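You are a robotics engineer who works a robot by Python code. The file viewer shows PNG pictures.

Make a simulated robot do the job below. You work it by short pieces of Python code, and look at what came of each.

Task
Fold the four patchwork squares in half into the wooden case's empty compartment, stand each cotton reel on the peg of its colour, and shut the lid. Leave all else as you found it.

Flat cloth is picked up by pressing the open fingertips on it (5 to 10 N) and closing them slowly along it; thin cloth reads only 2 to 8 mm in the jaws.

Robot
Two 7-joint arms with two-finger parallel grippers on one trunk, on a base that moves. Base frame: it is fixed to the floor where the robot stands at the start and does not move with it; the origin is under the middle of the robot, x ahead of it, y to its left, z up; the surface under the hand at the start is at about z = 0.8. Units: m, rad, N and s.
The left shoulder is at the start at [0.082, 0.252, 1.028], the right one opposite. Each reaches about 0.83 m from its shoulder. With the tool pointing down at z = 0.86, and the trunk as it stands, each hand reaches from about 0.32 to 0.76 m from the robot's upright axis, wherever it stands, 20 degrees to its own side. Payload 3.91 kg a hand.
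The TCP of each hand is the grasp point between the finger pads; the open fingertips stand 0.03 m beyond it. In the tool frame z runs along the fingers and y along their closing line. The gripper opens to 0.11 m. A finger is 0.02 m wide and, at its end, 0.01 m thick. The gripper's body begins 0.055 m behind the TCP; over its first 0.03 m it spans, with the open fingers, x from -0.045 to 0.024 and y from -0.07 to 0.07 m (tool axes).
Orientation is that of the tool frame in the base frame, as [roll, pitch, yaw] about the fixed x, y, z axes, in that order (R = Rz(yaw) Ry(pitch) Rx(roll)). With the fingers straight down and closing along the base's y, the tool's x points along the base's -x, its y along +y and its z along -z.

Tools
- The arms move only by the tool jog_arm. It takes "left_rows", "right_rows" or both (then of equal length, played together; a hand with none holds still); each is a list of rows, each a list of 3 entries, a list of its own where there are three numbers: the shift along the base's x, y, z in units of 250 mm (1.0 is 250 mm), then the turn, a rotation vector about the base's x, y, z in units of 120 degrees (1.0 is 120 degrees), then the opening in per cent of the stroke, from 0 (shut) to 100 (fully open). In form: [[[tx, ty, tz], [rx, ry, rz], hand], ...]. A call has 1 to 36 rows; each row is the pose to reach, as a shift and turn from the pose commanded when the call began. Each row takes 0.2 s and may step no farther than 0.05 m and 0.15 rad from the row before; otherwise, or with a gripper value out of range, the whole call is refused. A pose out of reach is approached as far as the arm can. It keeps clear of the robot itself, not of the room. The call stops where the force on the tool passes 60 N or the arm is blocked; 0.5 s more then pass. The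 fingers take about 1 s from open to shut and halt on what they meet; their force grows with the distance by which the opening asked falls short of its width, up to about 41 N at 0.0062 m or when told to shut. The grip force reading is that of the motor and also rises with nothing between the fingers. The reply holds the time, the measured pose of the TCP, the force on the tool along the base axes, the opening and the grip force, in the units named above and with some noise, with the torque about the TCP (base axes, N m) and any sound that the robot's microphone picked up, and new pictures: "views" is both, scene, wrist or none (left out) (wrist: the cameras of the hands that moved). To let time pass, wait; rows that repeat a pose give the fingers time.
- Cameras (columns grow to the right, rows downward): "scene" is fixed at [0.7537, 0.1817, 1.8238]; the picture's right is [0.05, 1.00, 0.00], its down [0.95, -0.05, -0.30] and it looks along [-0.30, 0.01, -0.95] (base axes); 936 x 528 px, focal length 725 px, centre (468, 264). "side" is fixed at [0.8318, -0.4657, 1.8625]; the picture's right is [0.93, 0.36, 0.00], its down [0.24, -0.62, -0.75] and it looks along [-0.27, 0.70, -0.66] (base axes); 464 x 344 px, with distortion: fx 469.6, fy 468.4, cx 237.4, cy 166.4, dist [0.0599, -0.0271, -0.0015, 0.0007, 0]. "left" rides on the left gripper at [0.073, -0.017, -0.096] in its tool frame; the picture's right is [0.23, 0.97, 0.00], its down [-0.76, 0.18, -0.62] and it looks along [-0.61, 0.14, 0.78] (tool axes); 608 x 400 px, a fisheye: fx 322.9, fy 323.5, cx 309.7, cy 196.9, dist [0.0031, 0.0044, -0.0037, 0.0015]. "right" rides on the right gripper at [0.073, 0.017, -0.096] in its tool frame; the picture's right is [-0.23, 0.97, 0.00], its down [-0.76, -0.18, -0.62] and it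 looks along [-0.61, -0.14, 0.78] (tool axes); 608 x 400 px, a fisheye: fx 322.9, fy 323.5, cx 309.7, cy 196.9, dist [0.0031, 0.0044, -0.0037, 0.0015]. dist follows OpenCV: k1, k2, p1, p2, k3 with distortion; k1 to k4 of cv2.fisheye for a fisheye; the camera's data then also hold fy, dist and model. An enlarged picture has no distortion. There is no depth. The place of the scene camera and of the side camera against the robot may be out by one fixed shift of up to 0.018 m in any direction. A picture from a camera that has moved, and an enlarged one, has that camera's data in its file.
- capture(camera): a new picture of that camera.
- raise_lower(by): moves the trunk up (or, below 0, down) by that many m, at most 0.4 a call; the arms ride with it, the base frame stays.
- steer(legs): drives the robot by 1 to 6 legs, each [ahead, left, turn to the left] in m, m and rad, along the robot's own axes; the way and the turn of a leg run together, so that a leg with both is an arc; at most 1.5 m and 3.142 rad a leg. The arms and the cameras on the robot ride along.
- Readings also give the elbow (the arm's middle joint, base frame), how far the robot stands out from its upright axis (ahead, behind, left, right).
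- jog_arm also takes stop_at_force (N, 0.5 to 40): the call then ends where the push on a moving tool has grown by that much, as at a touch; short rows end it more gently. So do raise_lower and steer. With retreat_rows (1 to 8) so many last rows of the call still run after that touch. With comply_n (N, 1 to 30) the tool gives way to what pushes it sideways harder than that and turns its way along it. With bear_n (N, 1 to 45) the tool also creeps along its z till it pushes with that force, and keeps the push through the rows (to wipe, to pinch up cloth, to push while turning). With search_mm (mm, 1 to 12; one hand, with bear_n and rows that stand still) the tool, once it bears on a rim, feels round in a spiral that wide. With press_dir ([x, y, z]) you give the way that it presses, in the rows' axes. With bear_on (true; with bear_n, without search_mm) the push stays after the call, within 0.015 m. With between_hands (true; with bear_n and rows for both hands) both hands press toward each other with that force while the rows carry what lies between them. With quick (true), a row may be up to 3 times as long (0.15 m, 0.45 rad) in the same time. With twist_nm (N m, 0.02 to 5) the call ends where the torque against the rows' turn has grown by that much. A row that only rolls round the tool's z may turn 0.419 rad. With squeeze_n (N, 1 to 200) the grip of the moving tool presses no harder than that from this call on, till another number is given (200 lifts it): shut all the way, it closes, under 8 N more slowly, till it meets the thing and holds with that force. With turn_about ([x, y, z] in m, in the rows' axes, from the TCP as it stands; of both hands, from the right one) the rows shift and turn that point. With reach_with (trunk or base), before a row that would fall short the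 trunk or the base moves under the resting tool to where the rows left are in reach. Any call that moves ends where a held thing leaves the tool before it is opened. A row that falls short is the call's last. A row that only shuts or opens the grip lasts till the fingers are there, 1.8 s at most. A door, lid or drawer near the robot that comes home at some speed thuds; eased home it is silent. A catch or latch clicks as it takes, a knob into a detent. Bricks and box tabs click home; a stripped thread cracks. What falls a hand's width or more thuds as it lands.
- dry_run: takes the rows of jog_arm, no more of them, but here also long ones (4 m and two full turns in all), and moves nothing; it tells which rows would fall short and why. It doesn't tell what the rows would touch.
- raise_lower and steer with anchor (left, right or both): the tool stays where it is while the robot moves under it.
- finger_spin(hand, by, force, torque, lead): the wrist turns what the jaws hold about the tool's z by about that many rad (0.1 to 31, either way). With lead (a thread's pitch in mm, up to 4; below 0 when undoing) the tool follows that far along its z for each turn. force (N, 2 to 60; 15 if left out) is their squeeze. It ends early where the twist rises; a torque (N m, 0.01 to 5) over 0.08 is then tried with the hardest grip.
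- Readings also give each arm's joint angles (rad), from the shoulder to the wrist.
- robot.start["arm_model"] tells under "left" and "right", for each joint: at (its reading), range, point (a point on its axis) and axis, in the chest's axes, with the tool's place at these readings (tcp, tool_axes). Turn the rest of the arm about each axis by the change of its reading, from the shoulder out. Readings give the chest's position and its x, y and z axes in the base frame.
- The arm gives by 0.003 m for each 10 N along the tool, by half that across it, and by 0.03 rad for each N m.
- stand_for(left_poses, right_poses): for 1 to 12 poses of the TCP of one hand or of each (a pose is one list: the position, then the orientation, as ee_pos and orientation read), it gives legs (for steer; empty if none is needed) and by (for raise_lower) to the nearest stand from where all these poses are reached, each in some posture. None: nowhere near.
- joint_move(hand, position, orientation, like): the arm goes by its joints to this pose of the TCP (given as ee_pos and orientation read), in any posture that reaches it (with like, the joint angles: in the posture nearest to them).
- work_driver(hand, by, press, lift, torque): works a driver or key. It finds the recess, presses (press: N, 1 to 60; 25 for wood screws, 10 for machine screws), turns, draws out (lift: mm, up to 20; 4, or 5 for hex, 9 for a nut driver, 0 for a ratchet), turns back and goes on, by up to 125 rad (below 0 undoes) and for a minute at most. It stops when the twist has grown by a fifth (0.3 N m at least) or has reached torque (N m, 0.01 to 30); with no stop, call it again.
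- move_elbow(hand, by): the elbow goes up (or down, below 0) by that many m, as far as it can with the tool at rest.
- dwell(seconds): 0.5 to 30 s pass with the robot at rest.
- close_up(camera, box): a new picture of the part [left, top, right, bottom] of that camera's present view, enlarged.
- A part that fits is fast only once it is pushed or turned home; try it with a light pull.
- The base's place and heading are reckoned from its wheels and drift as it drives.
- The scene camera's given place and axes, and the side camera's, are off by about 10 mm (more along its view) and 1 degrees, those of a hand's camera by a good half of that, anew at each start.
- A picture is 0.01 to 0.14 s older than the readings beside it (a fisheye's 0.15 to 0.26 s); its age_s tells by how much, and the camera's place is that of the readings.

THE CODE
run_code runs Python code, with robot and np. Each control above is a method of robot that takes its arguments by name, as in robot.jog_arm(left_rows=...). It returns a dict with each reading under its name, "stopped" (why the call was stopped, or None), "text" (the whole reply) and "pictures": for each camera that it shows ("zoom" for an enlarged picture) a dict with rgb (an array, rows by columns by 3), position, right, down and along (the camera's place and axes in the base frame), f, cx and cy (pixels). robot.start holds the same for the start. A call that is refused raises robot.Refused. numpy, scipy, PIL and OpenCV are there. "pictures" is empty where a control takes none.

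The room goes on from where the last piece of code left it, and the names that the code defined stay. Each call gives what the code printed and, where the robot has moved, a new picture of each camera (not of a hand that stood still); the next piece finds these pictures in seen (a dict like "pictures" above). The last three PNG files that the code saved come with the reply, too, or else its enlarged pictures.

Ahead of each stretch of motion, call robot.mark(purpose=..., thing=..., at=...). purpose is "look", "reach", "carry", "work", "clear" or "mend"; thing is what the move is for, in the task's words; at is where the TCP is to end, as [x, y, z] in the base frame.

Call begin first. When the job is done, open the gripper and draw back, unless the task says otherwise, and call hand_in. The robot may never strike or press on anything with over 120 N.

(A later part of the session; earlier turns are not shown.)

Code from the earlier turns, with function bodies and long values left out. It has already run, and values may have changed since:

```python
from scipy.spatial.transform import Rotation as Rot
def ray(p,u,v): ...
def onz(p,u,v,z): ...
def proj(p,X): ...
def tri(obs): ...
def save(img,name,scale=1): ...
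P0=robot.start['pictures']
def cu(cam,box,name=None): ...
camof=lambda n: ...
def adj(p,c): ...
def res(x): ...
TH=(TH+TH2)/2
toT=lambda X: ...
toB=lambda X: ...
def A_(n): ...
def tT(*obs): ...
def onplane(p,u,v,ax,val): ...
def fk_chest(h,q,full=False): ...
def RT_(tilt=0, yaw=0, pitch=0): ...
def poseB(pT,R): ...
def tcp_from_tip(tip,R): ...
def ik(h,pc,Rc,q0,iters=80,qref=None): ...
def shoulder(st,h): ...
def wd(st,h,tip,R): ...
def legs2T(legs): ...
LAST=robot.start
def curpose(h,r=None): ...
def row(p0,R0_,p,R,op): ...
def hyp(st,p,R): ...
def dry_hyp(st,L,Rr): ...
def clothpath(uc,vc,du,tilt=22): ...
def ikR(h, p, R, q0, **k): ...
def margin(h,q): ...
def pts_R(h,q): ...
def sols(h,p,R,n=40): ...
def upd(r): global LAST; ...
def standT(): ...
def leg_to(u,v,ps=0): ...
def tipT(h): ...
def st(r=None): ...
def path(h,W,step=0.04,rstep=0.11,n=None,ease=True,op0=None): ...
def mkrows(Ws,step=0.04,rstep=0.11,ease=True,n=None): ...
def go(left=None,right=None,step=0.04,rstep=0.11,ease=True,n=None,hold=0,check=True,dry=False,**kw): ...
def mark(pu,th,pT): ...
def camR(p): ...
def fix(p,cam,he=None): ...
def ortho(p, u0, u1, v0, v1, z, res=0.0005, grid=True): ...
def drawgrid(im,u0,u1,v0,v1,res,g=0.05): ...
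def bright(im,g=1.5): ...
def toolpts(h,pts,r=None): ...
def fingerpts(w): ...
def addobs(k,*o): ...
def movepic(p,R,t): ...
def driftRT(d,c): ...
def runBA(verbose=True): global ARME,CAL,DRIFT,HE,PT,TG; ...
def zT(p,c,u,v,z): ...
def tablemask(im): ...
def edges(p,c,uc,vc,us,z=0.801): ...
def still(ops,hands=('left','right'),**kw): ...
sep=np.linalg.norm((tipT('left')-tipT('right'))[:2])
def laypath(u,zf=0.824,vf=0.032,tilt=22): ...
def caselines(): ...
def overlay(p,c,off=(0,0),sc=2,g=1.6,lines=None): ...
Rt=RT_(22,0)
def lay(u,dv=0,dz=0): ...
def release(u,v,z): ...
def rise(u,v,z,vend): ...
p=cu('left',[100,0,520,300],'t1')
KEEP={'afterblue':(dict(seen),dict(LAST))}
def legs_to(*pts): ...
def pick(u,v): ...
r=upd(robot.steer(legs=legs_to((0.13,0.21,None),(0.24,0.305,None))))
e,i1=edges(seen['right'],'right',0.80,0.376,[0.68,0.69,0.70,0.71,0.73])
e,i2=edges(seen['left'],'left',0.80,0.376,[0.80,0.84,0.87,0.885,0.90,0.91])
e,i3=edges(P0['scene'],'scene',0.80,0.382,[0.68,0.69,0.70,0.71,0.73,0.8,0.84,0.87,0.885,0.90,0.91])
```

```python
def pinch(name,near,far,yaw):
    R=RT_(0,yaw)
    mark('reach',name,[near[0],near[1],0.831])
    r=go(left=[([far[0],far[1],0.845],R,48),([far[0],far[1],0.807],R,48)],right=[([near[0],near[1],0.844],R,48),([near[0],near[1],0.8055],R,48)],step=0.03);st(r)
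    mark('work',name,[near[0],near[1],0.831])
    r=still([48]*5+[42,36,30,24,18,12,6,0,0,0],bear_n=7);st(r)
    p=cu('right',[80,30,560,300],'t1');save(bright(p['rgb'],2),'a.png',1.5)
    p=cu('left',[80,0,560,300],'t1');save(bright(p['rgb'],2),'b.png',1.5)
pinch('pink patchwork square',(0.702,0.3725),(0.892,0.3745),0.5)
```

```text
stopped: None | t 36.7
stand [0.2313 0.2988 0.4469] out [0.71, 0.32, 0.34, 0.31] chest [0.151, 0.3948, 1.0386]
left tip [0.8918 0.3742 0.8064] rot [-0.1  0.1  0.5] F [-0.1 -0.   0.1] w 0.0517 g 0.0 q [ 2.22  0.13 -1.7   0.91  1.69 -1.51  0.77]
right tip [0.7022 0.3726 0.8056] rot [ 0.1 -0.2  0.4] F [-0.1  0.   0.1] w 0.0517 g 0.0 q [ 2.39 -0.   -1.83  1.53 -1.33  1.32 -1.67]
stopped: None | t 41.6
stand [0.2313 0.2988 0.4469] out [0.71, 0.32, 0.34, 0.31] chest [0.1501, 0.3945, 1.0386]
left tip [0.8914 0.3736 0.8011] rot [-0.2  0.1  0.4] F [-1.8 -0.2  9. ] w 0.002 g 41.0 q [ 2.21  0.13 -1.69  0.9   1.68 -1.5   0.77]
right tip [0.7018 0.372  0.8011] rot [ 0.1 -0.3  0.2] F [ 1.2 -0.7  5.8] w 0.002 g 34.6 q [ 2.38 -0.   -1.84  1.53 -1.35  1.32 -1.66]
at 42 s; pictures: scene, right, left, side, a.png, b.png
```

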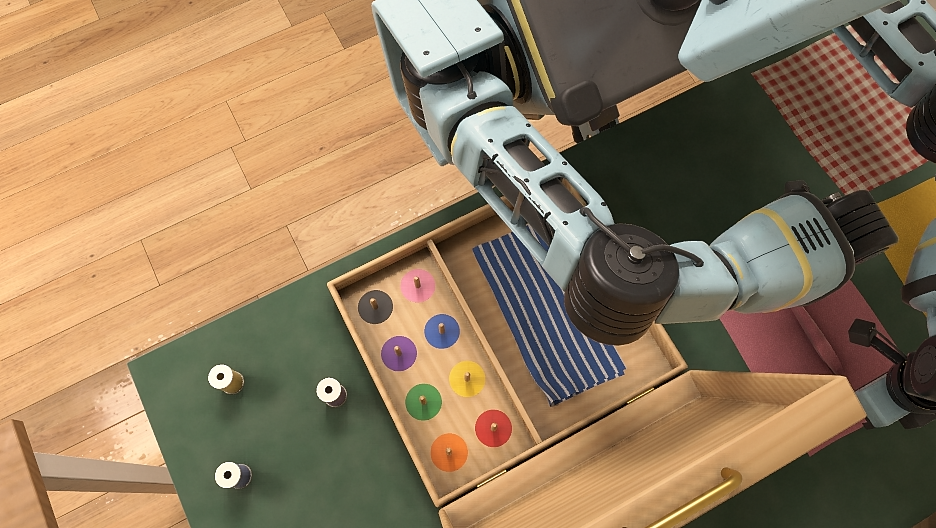

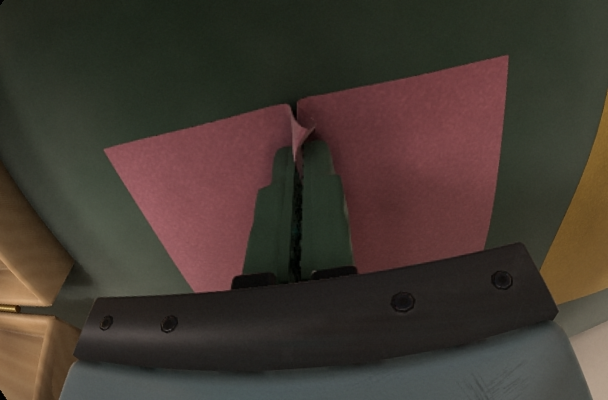

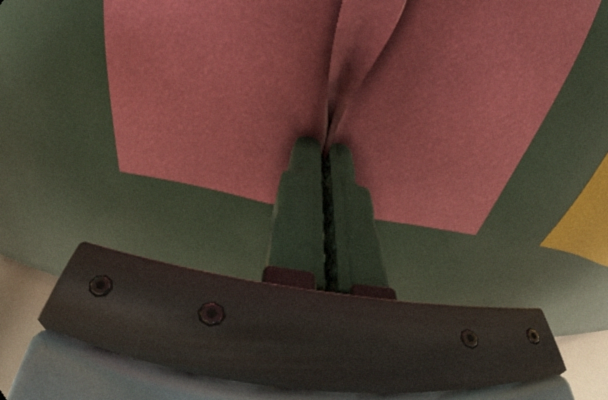

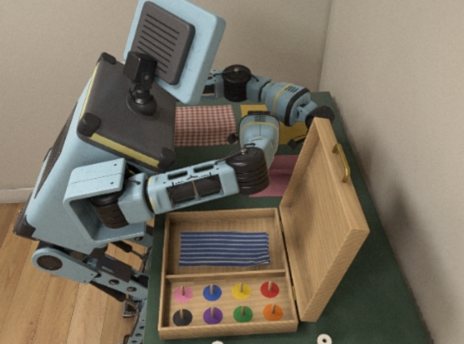

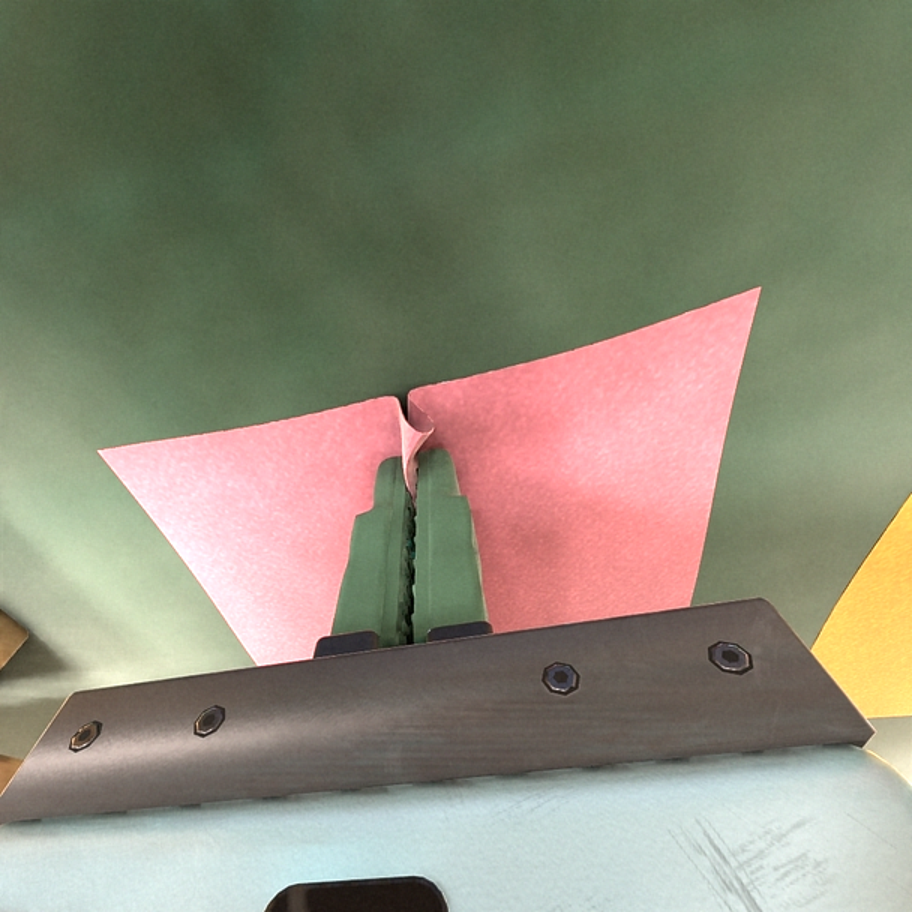

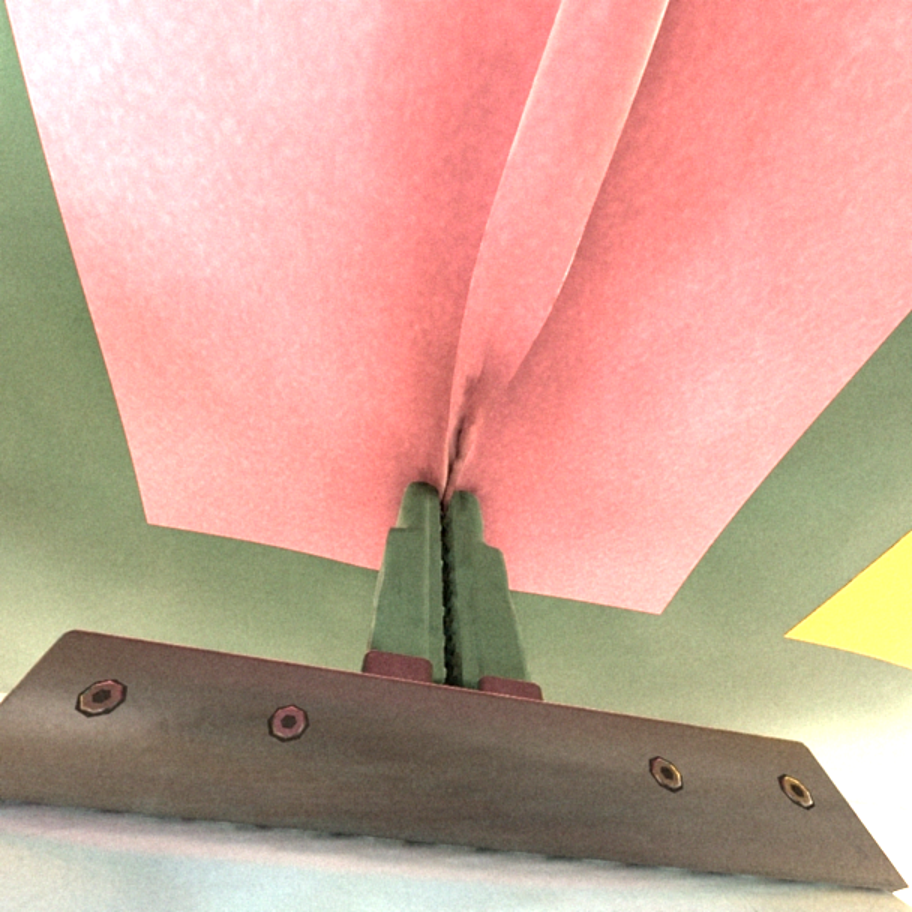

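```python
print(zT(seen['right'],'right',104,150,.801),zT(seen['right'],'right',508,55,.801),zT(seen['left'],'left',119,171,.801),zT(seen['left'],'left',476,235,.801))
def lift(name,z=0.953):
    global sep
    a,b=tipT('right'),tipT('left');sep=np.linalg.norm((b-a)[:2]);s=standT();ps=s[2];Rz=Rot.from_euler('z',ps,degrees=True).as_matrix()
    yaw=np.degrees(np.arctan2(b[1]-a[1],b[0]-a[0]));W={}
    for h,t,x,dz in(('right',a,0.371,0),('left',b,0.371+sep,0.001)):
        e=np.array([s[0],s[1],0])+Rz@[x,0.135,z+dz]
        m=t+(e-t)*0.2;m[2]=0.92+dz
        W[h]=[([t[0],t[1],0.865+dz],RT_(0,yaw),0),(m,RT_(6,yaw*0.6+ps*0.4),0),(e,RT_(22,ps),0)]
    mark('carry',name,W['right'][-1][0]+np.array([0,-0.011,0.028]))
    r=go(**W,step=0.025,rstep=0.08);st(r)
    p=cu('right',[200,20,380,180],'t1');save(bright(p['rgb'],2.2),'a.png',1.2)
lift('pink patchwork square')
```

```text
[0.6693 0.2739 0.801 ] [0.664  0.4695 0.801 ] [0.921 0.277 0.801] [0.9156 0.4735 0.801 ]
stopped: None | t 44.3
stand [0.2313 0.2988 0.4469] out [0.6, 0.32, 0.38, 0.32] chest [0.1508, 0.3947, 1.0386]
left tip [0.7912 0.4392 0.9494] rot [22.2 -0.2  0.6] F [-0.2 -0.4  0.5] w 0.002 g 41.0 q [ 2.58  0.28 -1.8   1.41  1.78 -1.87  1.06]
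right tip [0.601  0.4372 0.9496] rot [21.9  0.3  0.8] F [ 0.6 -0.2 -0.2] w 0.002 g 34.8 q [ 2.54  0.09 -1.53  1.83 -1.26  1.17 -1.39]
at 44 s; pictures: scene, right, left, side, a.png
```

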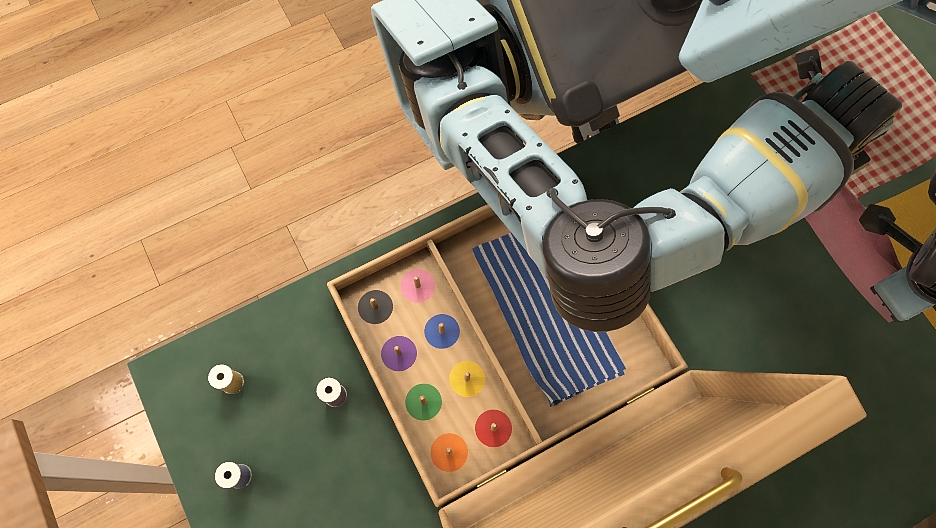

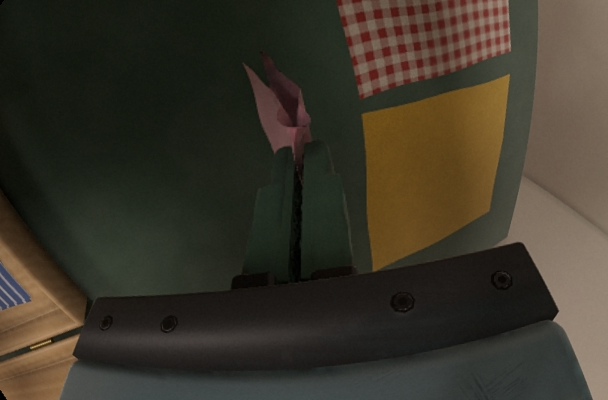

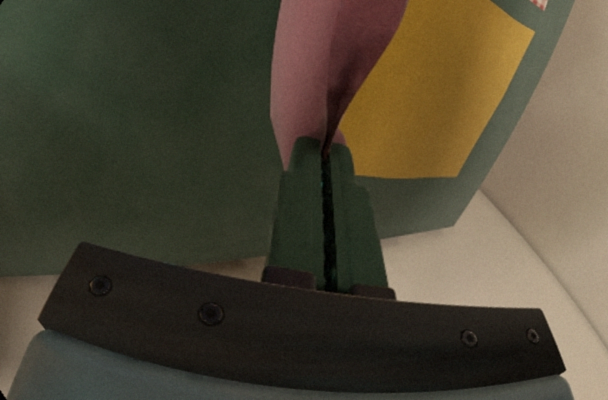

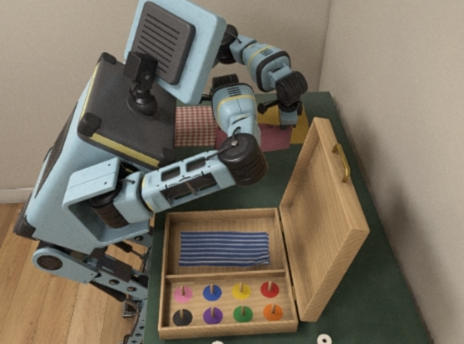

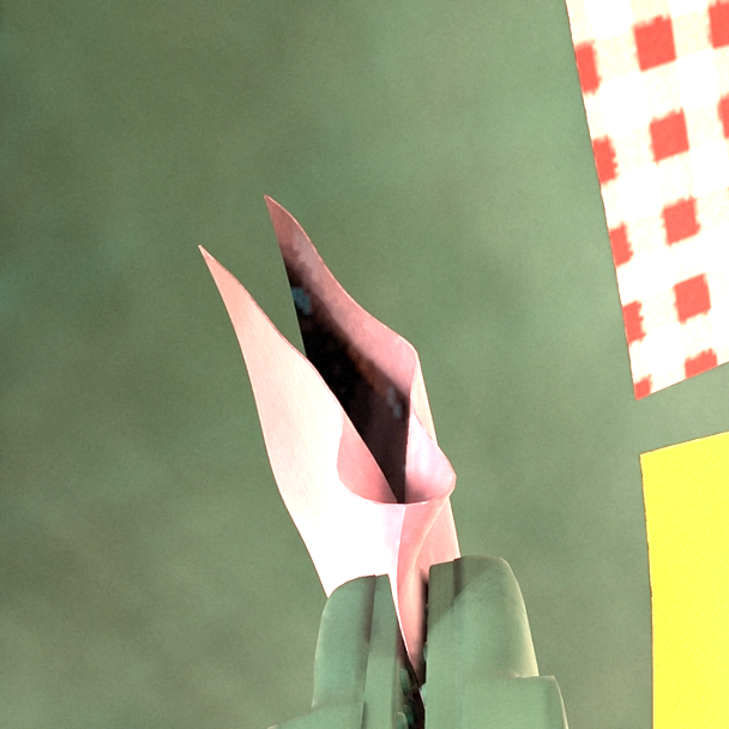

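```python
mark('carry','pink patchwork square',[0.488,0.165,0.977])
r=upd(robot.steer(legs=legs_to((0.125,0.215,None),(0.117,0.04,None))));st(r)
save(overlay(r['pictures']['right'] if 'right' in r['pictures'] else robot.capture(camera='right')['pictures']['right'],'right',(-0.004,-0.006)),'a.png')
save(overlay(robot.capture(camera='left')['pictures']['left'],'left',(-0.004,-0.006)),'b.png')
```

```text
stopped: None | t 47.8
stand [0.1216 0.0493 0.5042] out [0.6, 0.32, 0.38, 0.32] chest [0.154, 0.1198, 1.0386]
left tip [0.6792 0.1888 0.9495] rot [22.2 -0.2  0.6] F [-0.2  0.3 -0.1] w 0.002 g 40.9 q [ 2.58  0.28 -1.8   1.41  1.78 -1.87  1.06]
right tip [0.4896 0.1864 0.9496] rot [21.9  0.3  0.9] F [ 0.4 -0.4  0.1] w 0.002 g 35.0 q [ 2.54  0.09 -1.53  1.83 -1.26  1.17 -1.39]
at 48 s; pictures: scene, right, left, side, a.png, b.png
```

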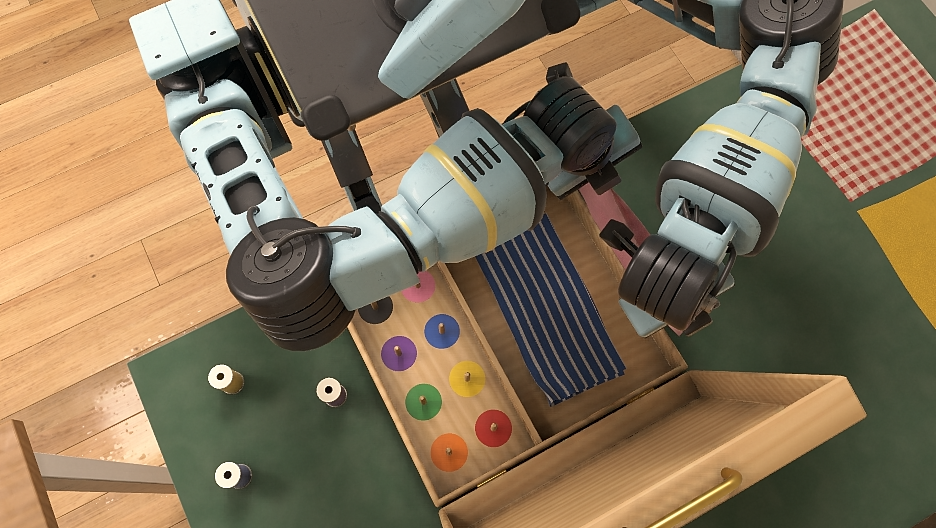

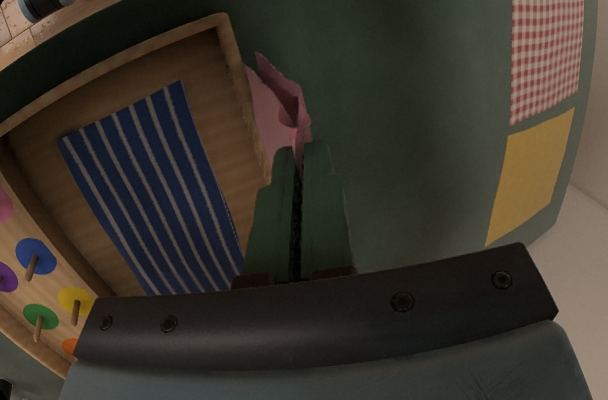

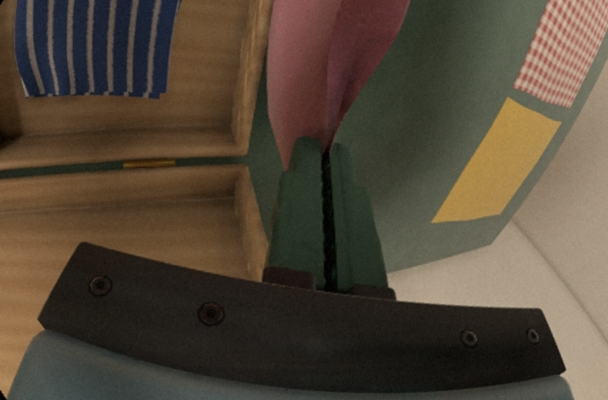

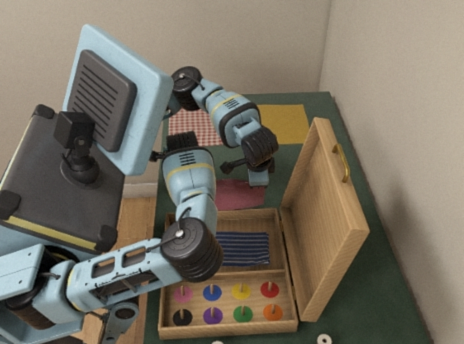

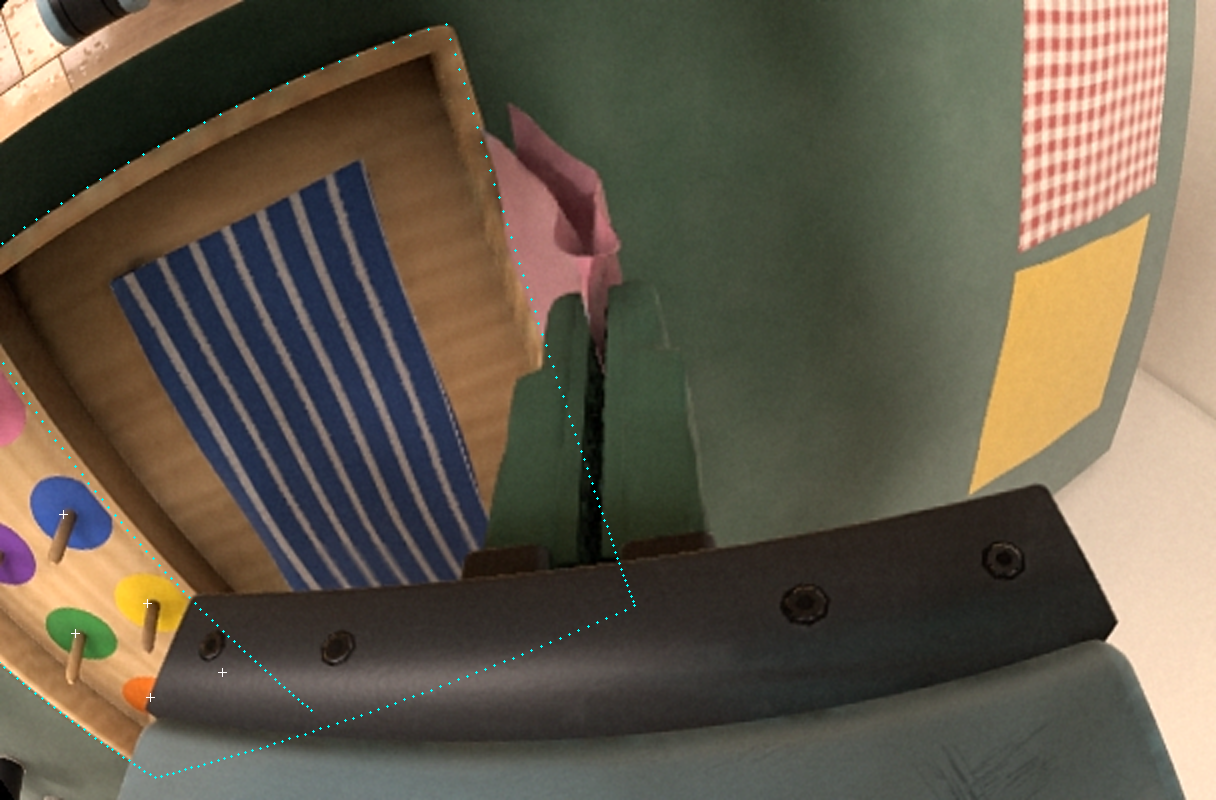

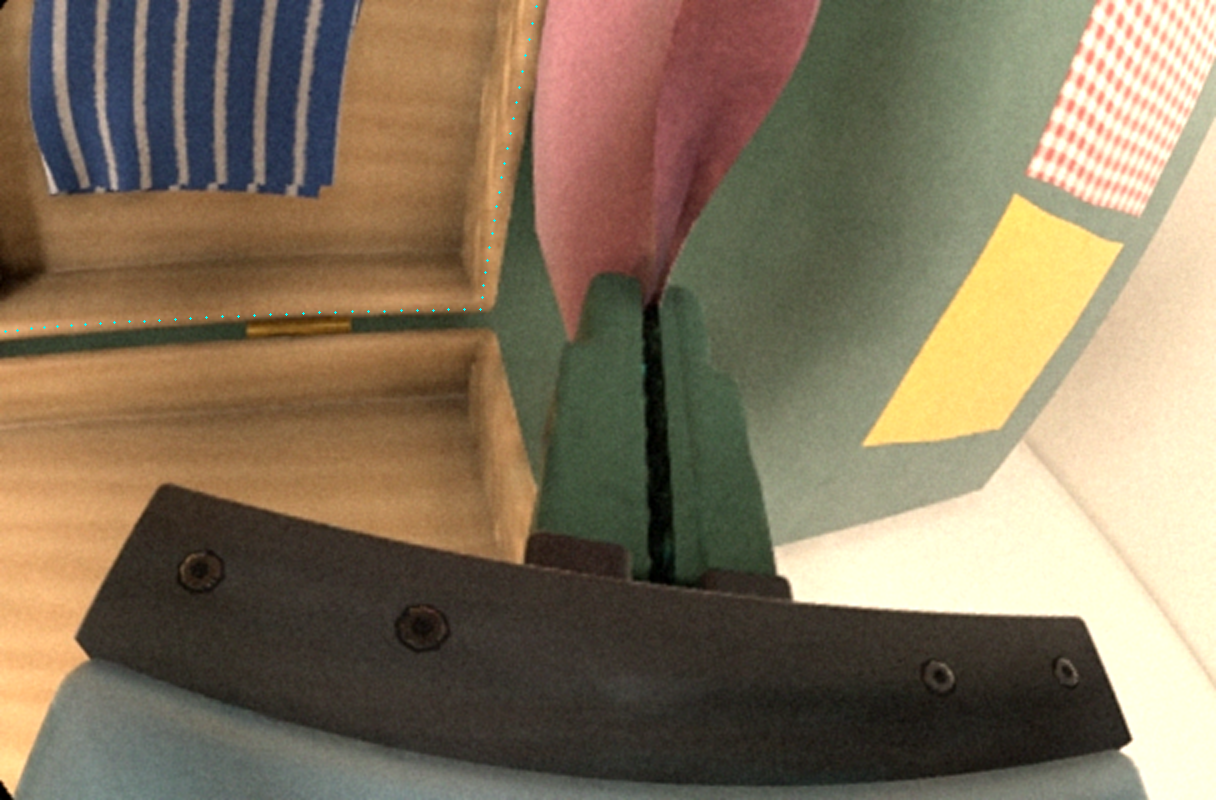

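```python
def laydown(name,u,vf,zf,vw,extra=0.002):
    # vw: outer face of the left wall as told
    W={}
    for h,uu,dz in(('right',u,0),('left',u+sep+extra,0.001)):
        W[h]=[([uu,vw-0.012,0.934+dz],Rt,0),([uu,vw-0.045,0.921+dz],Rt,0),([uu,vf+0.065,zf+0.066+dz],Rt,0),([uu,vf+0.028,zf+0.028+dz],Rt,0),([uu,vf,zf+dz],Rt,0)]
    mark('carry',name,[u,vf-0.011,zf+0.028])
    r=go(**W,step=0.018,hold=1);st(r)
    p=cu('side',[150,190,310,310],'t2');save(bright(p['rgb'],1.3),'b.png',2)
    p=cu('right',[150,0,560,300],'t1');save(bright(p['rgb'],2),'a.png',1.2)
    p=cu('left',[150,0,560,300],'t1');save(bright(p['rgb'],2),'c.png',1.2)
laydown('pink patchwork square',0.4865,0.033,0.831,0.185)
```

```text
stopped: None | t 51.3
stand [0.1216 0.049  0.5042] out [0.6, 0.32, 0.32, 0.47] chest [0.1542, 0.1197, 1.0386]
left tip [0.6775 0.0327 0.8317] rot [22.3 -0.1  0.3] F [-1.8 -0.2  0.1] w 0.002 g 41.1 q [ 2.34 -0.17 -1.84  1.03  1.71 -1.77  1.14]
right tip [0.4867 0.0329 0.8306] rot [21.9  0.   0.1] F [ 1.7 -0.1  0.2] w 0.002 g 35.1 q [ 2.38  0.55 -1.76  2.29 -1.55  1.02 -1.4 ]
at 51 s; pictures: scene, right, left, side, b.png, a.png, c.png
```

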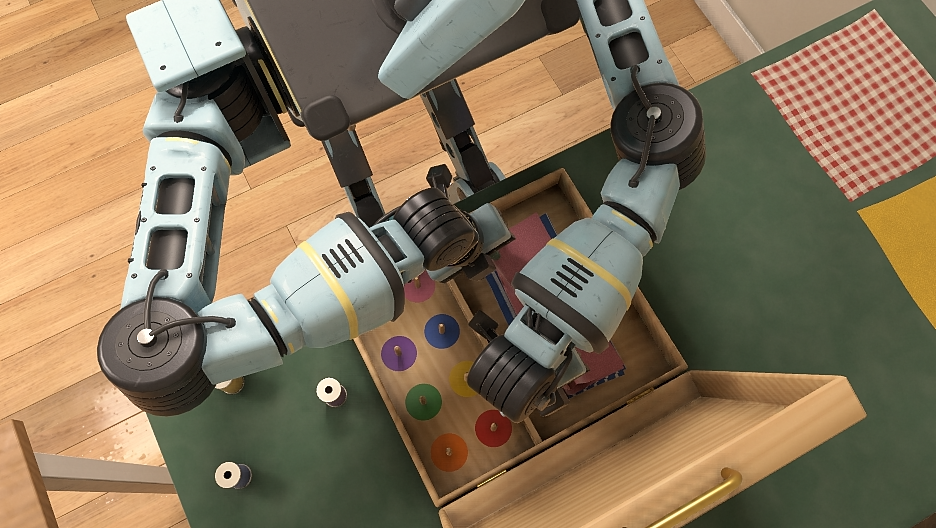

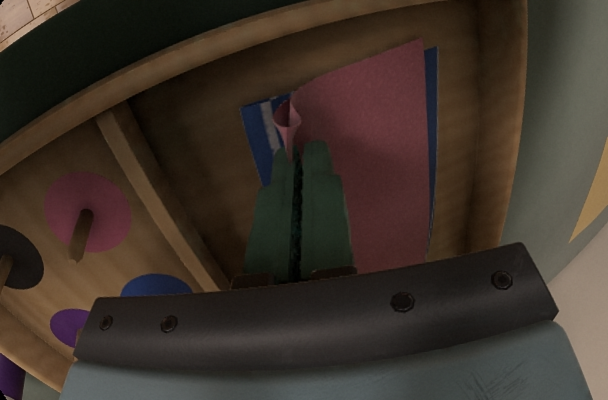

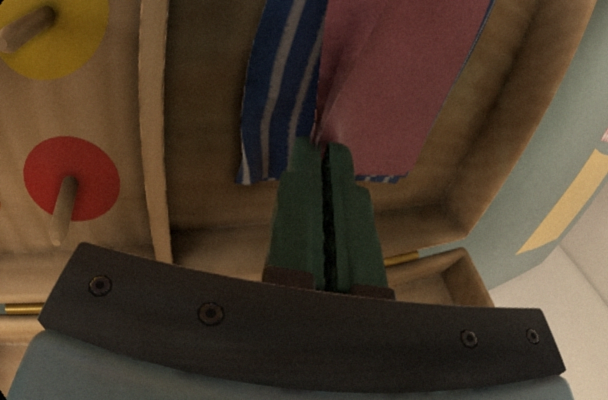

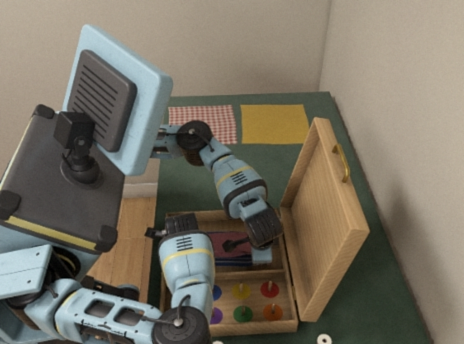

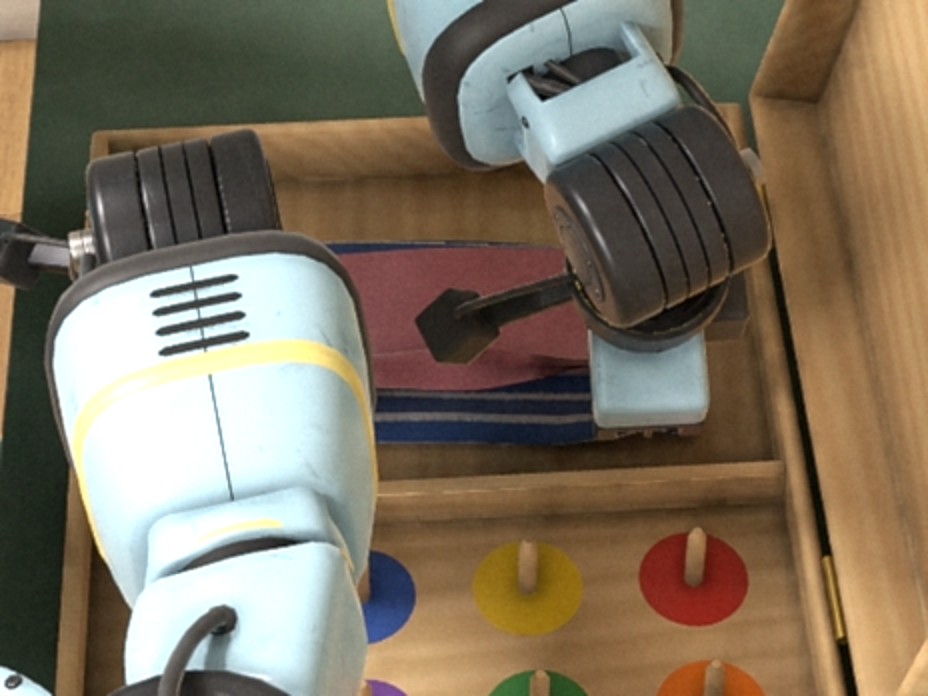

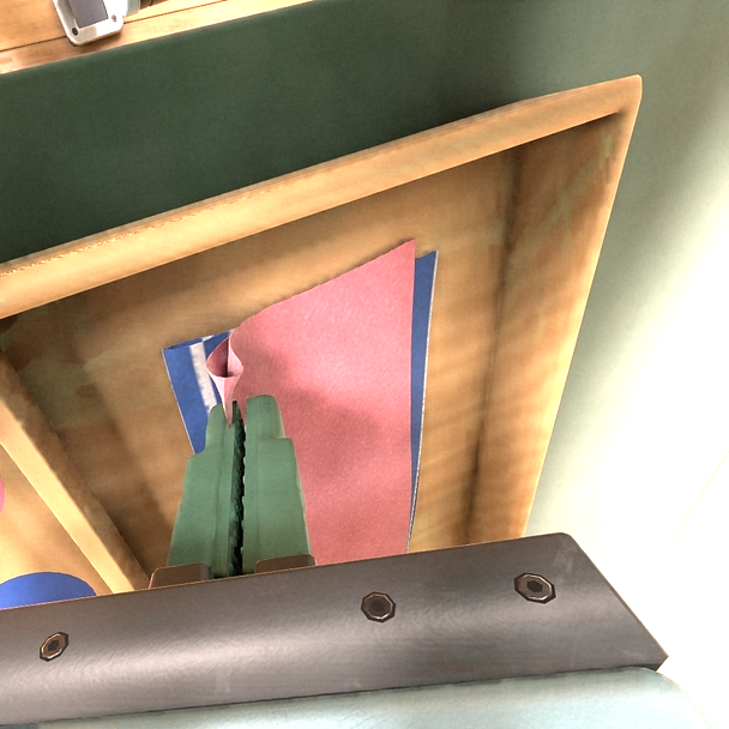

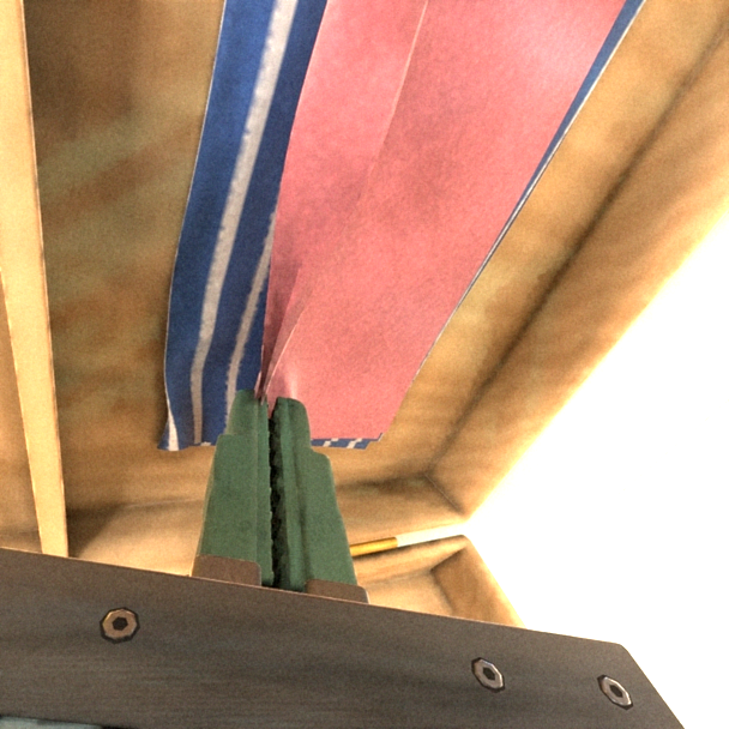

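```python
def letgo(name,vend):
    a,b=tipT('right'),tipT('left');mark('clear',name,[a[0],vend,0.965])
    W={h:[([t[0],t[1]-0.002,t[2]+0.002],Rt,14),([t[0],t[1]-0.007,t[2]+0.005],RT_(20),24)] for h,t in(('right',a),('left',b))}
    go(**W,n=3,ease=False,hold=1)
    W={h:[([t[0],t[1]-0.025,t[2]+0.007],RT_(15),24),([t[0],t[1]-0.030,t[2]+0.035],RT_(11),36),([t[0],t[1]-0.005,t[2]+0.075],RT_(6),48),([t[0],vend,0.935],RT_(0),48)] for h,t in(('right',a),('left',b))}
    r=go(**W,step=0.022);st(r)
    p=cu('right',[100,0,520,300],'t1');save(bright(p['rgb'],1.8),'a.png',1.5)
    p=cu('left',[100,0,520,300],'t1');save(bright(p['rgb'],1.8),'b.png',1.5)
    p=cu('side',[160,200,300,290],'t2');save(bright(p['rgb'],1.3),'c.png',2)
letgo('pink patchwork square',0.112)
```

```text
stopped: None | t 54.8
stand [0.1216 0.049  0.5042] out [0.6, 0.32, 0.39, 0.32] chest [0.1541, 0.1198, 1.0385]
left tip [0.6769 0.1118 0.9347] rot [-0.1 -0.1 -0.2] F [-0.1 -0.2  0. ] w 0.0528 g 0.0 q [ 2.47  0.31 -1.62  1.43  1.84 -1.65  1.11]
right tip [0.4861 0.1119 0.9356] rot [ 0.   0.1 -0.1] F [ 0.3 -0.3  0.1] w 0.0526 g 0.0 q [ 2.66  0.06 -1.62  1.82 -1.1   1.44 -1.42]
at 55 s; pictures: scene, right, left, side, a.png, b.png, c.png
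```

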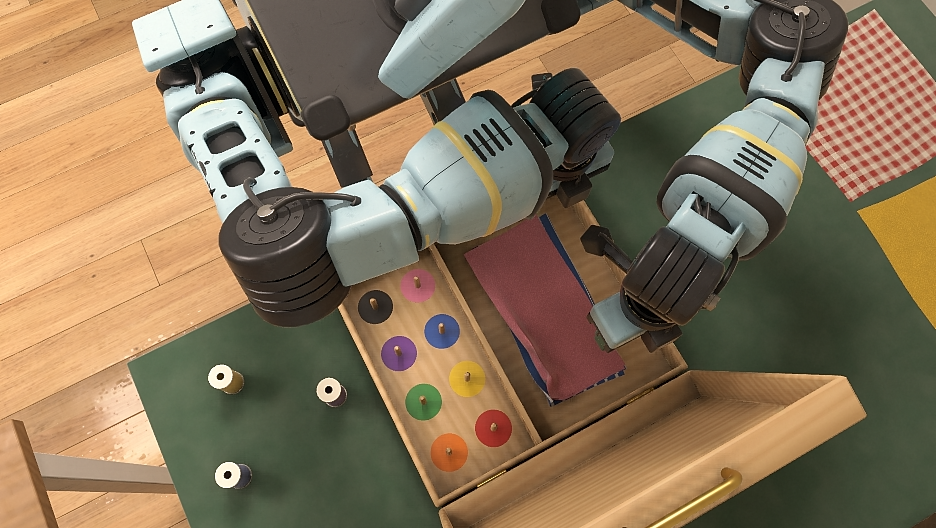

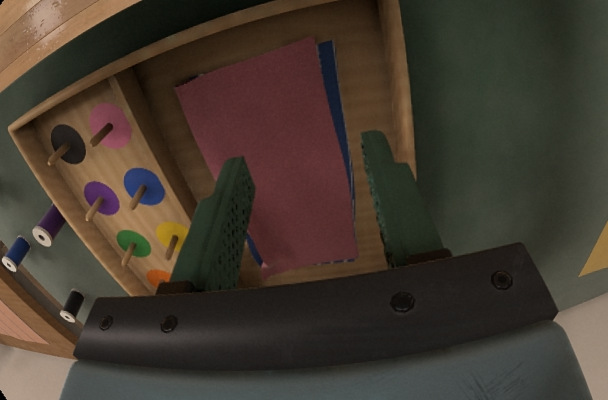

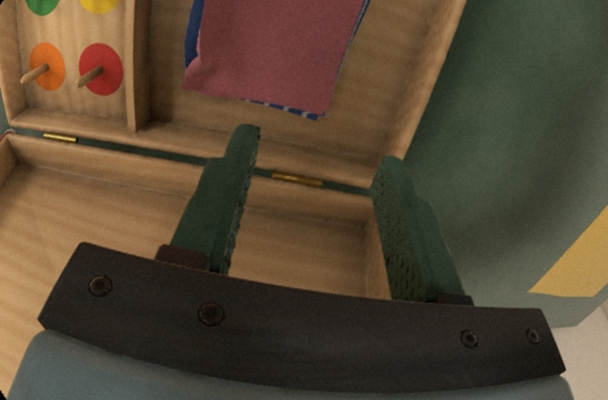

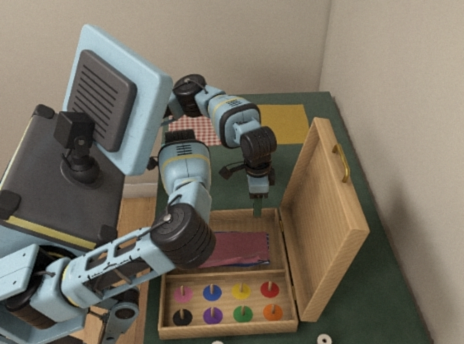

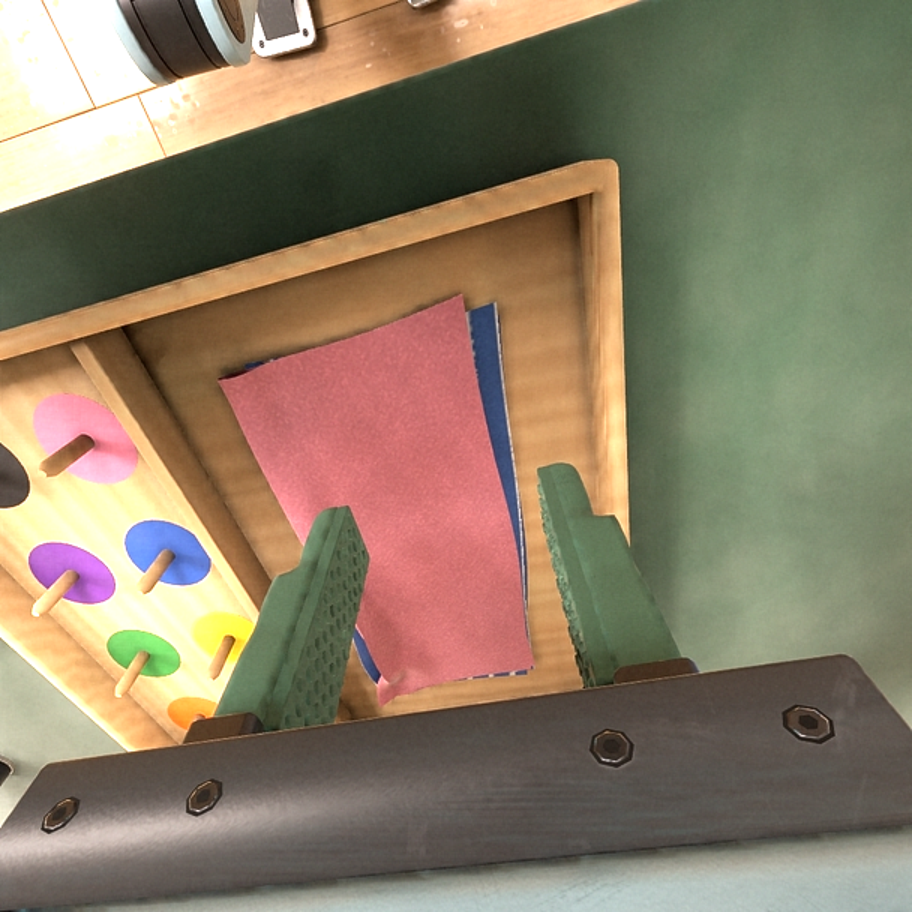

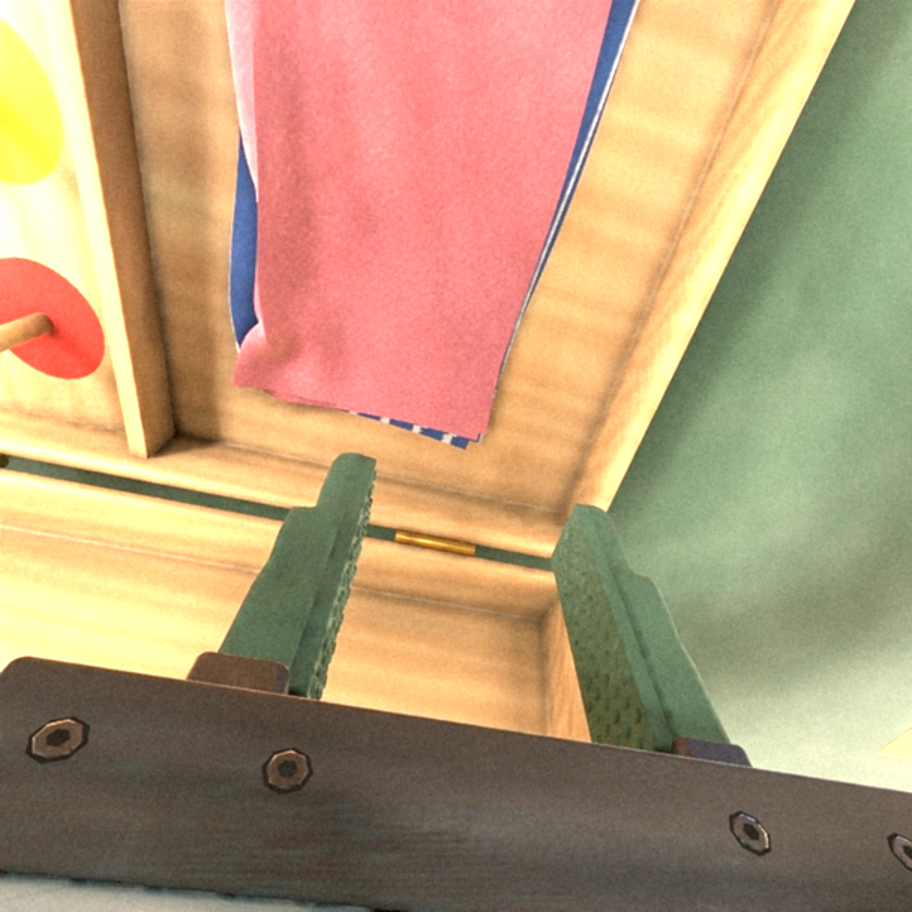

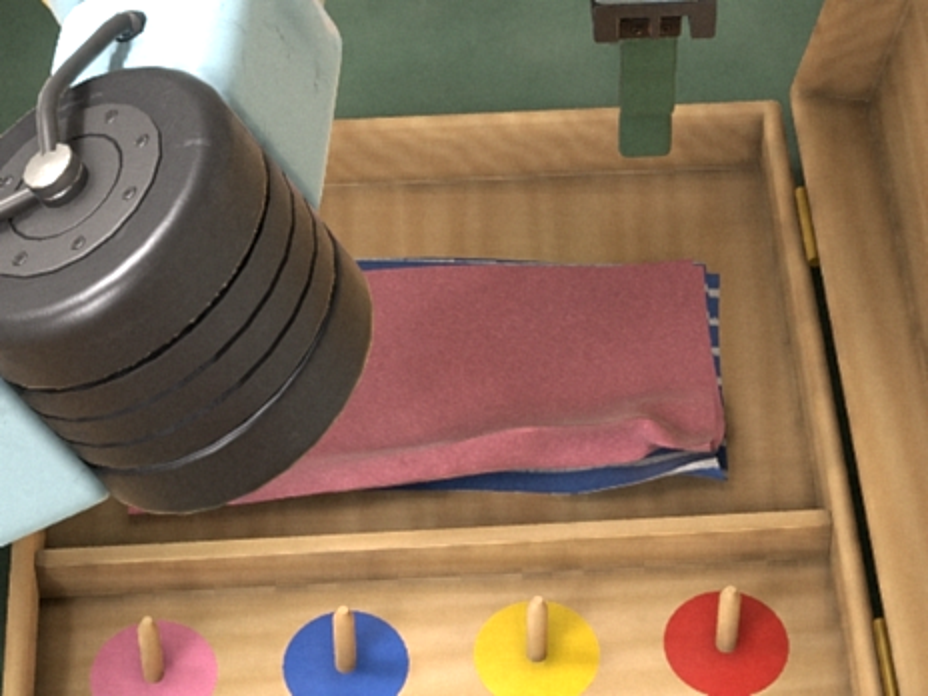

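```python
KEEP['afterpink']=(dict(seen),dict(LAST))
mark('reach','red checked patchwork square',[0.425,0.67,0.965])
r=upd(robot.steer(legs=legs_to((0.06,0.612,0.0))));st(r)
def cap(c):return robot.capture(camera=c)['pictures'][c]
e,i1=edges(cap('right'),'right',0.525,0.672,[0.41,0.42,0.43,0.44,0.46]);print(e)
e,i2=edges(cap('left'),'left',0.525,0.672,[0.585,0.60,0.61,0.62,0.635]);print(e)
save(np.hstack([i1,i2]),'o.png')
```

```text
stopped: None | t 60.0
stand [0.0656 0.5982 0.3896] out [0.6, 0.32, 0.39, 0.32] chest [-0.1315, 0.5978, 1.0387]
left tip [0.6167 0.6627 0.935 ] rot [-0.1 -0.1 -0.5] F [-0.2  0.2  0.1] w 0.0528 g 0.1 q [ 2.47  0.31 -1.62  1.43  1.84 -1.65  1.11]
right tip [0.4263 0.6635 0.9356] rot [ 0.1 -0.  -0.5] F [ 0.1  0.2 -0.1] w 0.0526 g 0.0 q [ 2.66  0.06 -1.62  1.82 -1.1   1.44 -1.42]
[[0.41   0.5377 0.7873 0.6625 0.2495]
 [0.42   0.5387 0.7873 0.663  0.2485]
 [0.43   0.5383 0.7873 0.6627 0.249 ]
 [0.44   0.5393 0.7877 0.6635 0.2485]
 [0.46   0.5393 0.7888 0.664  0.2495]]
[[0.585  0.5413 0.7933 0.6673 0.252 ]
 [0.6    0.5427 0.7937 0.6683 0.251 ]
 [0.61   0.5433 0.7943 0.6687 0.251 ]
 [0.62   0.5443 0.7953 0.6698 0.251 ]
 [0.635  0.5453 0.7968 0.671  0.2515]]
at 60 s; pictures: scene, right, left, side, o.png
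```

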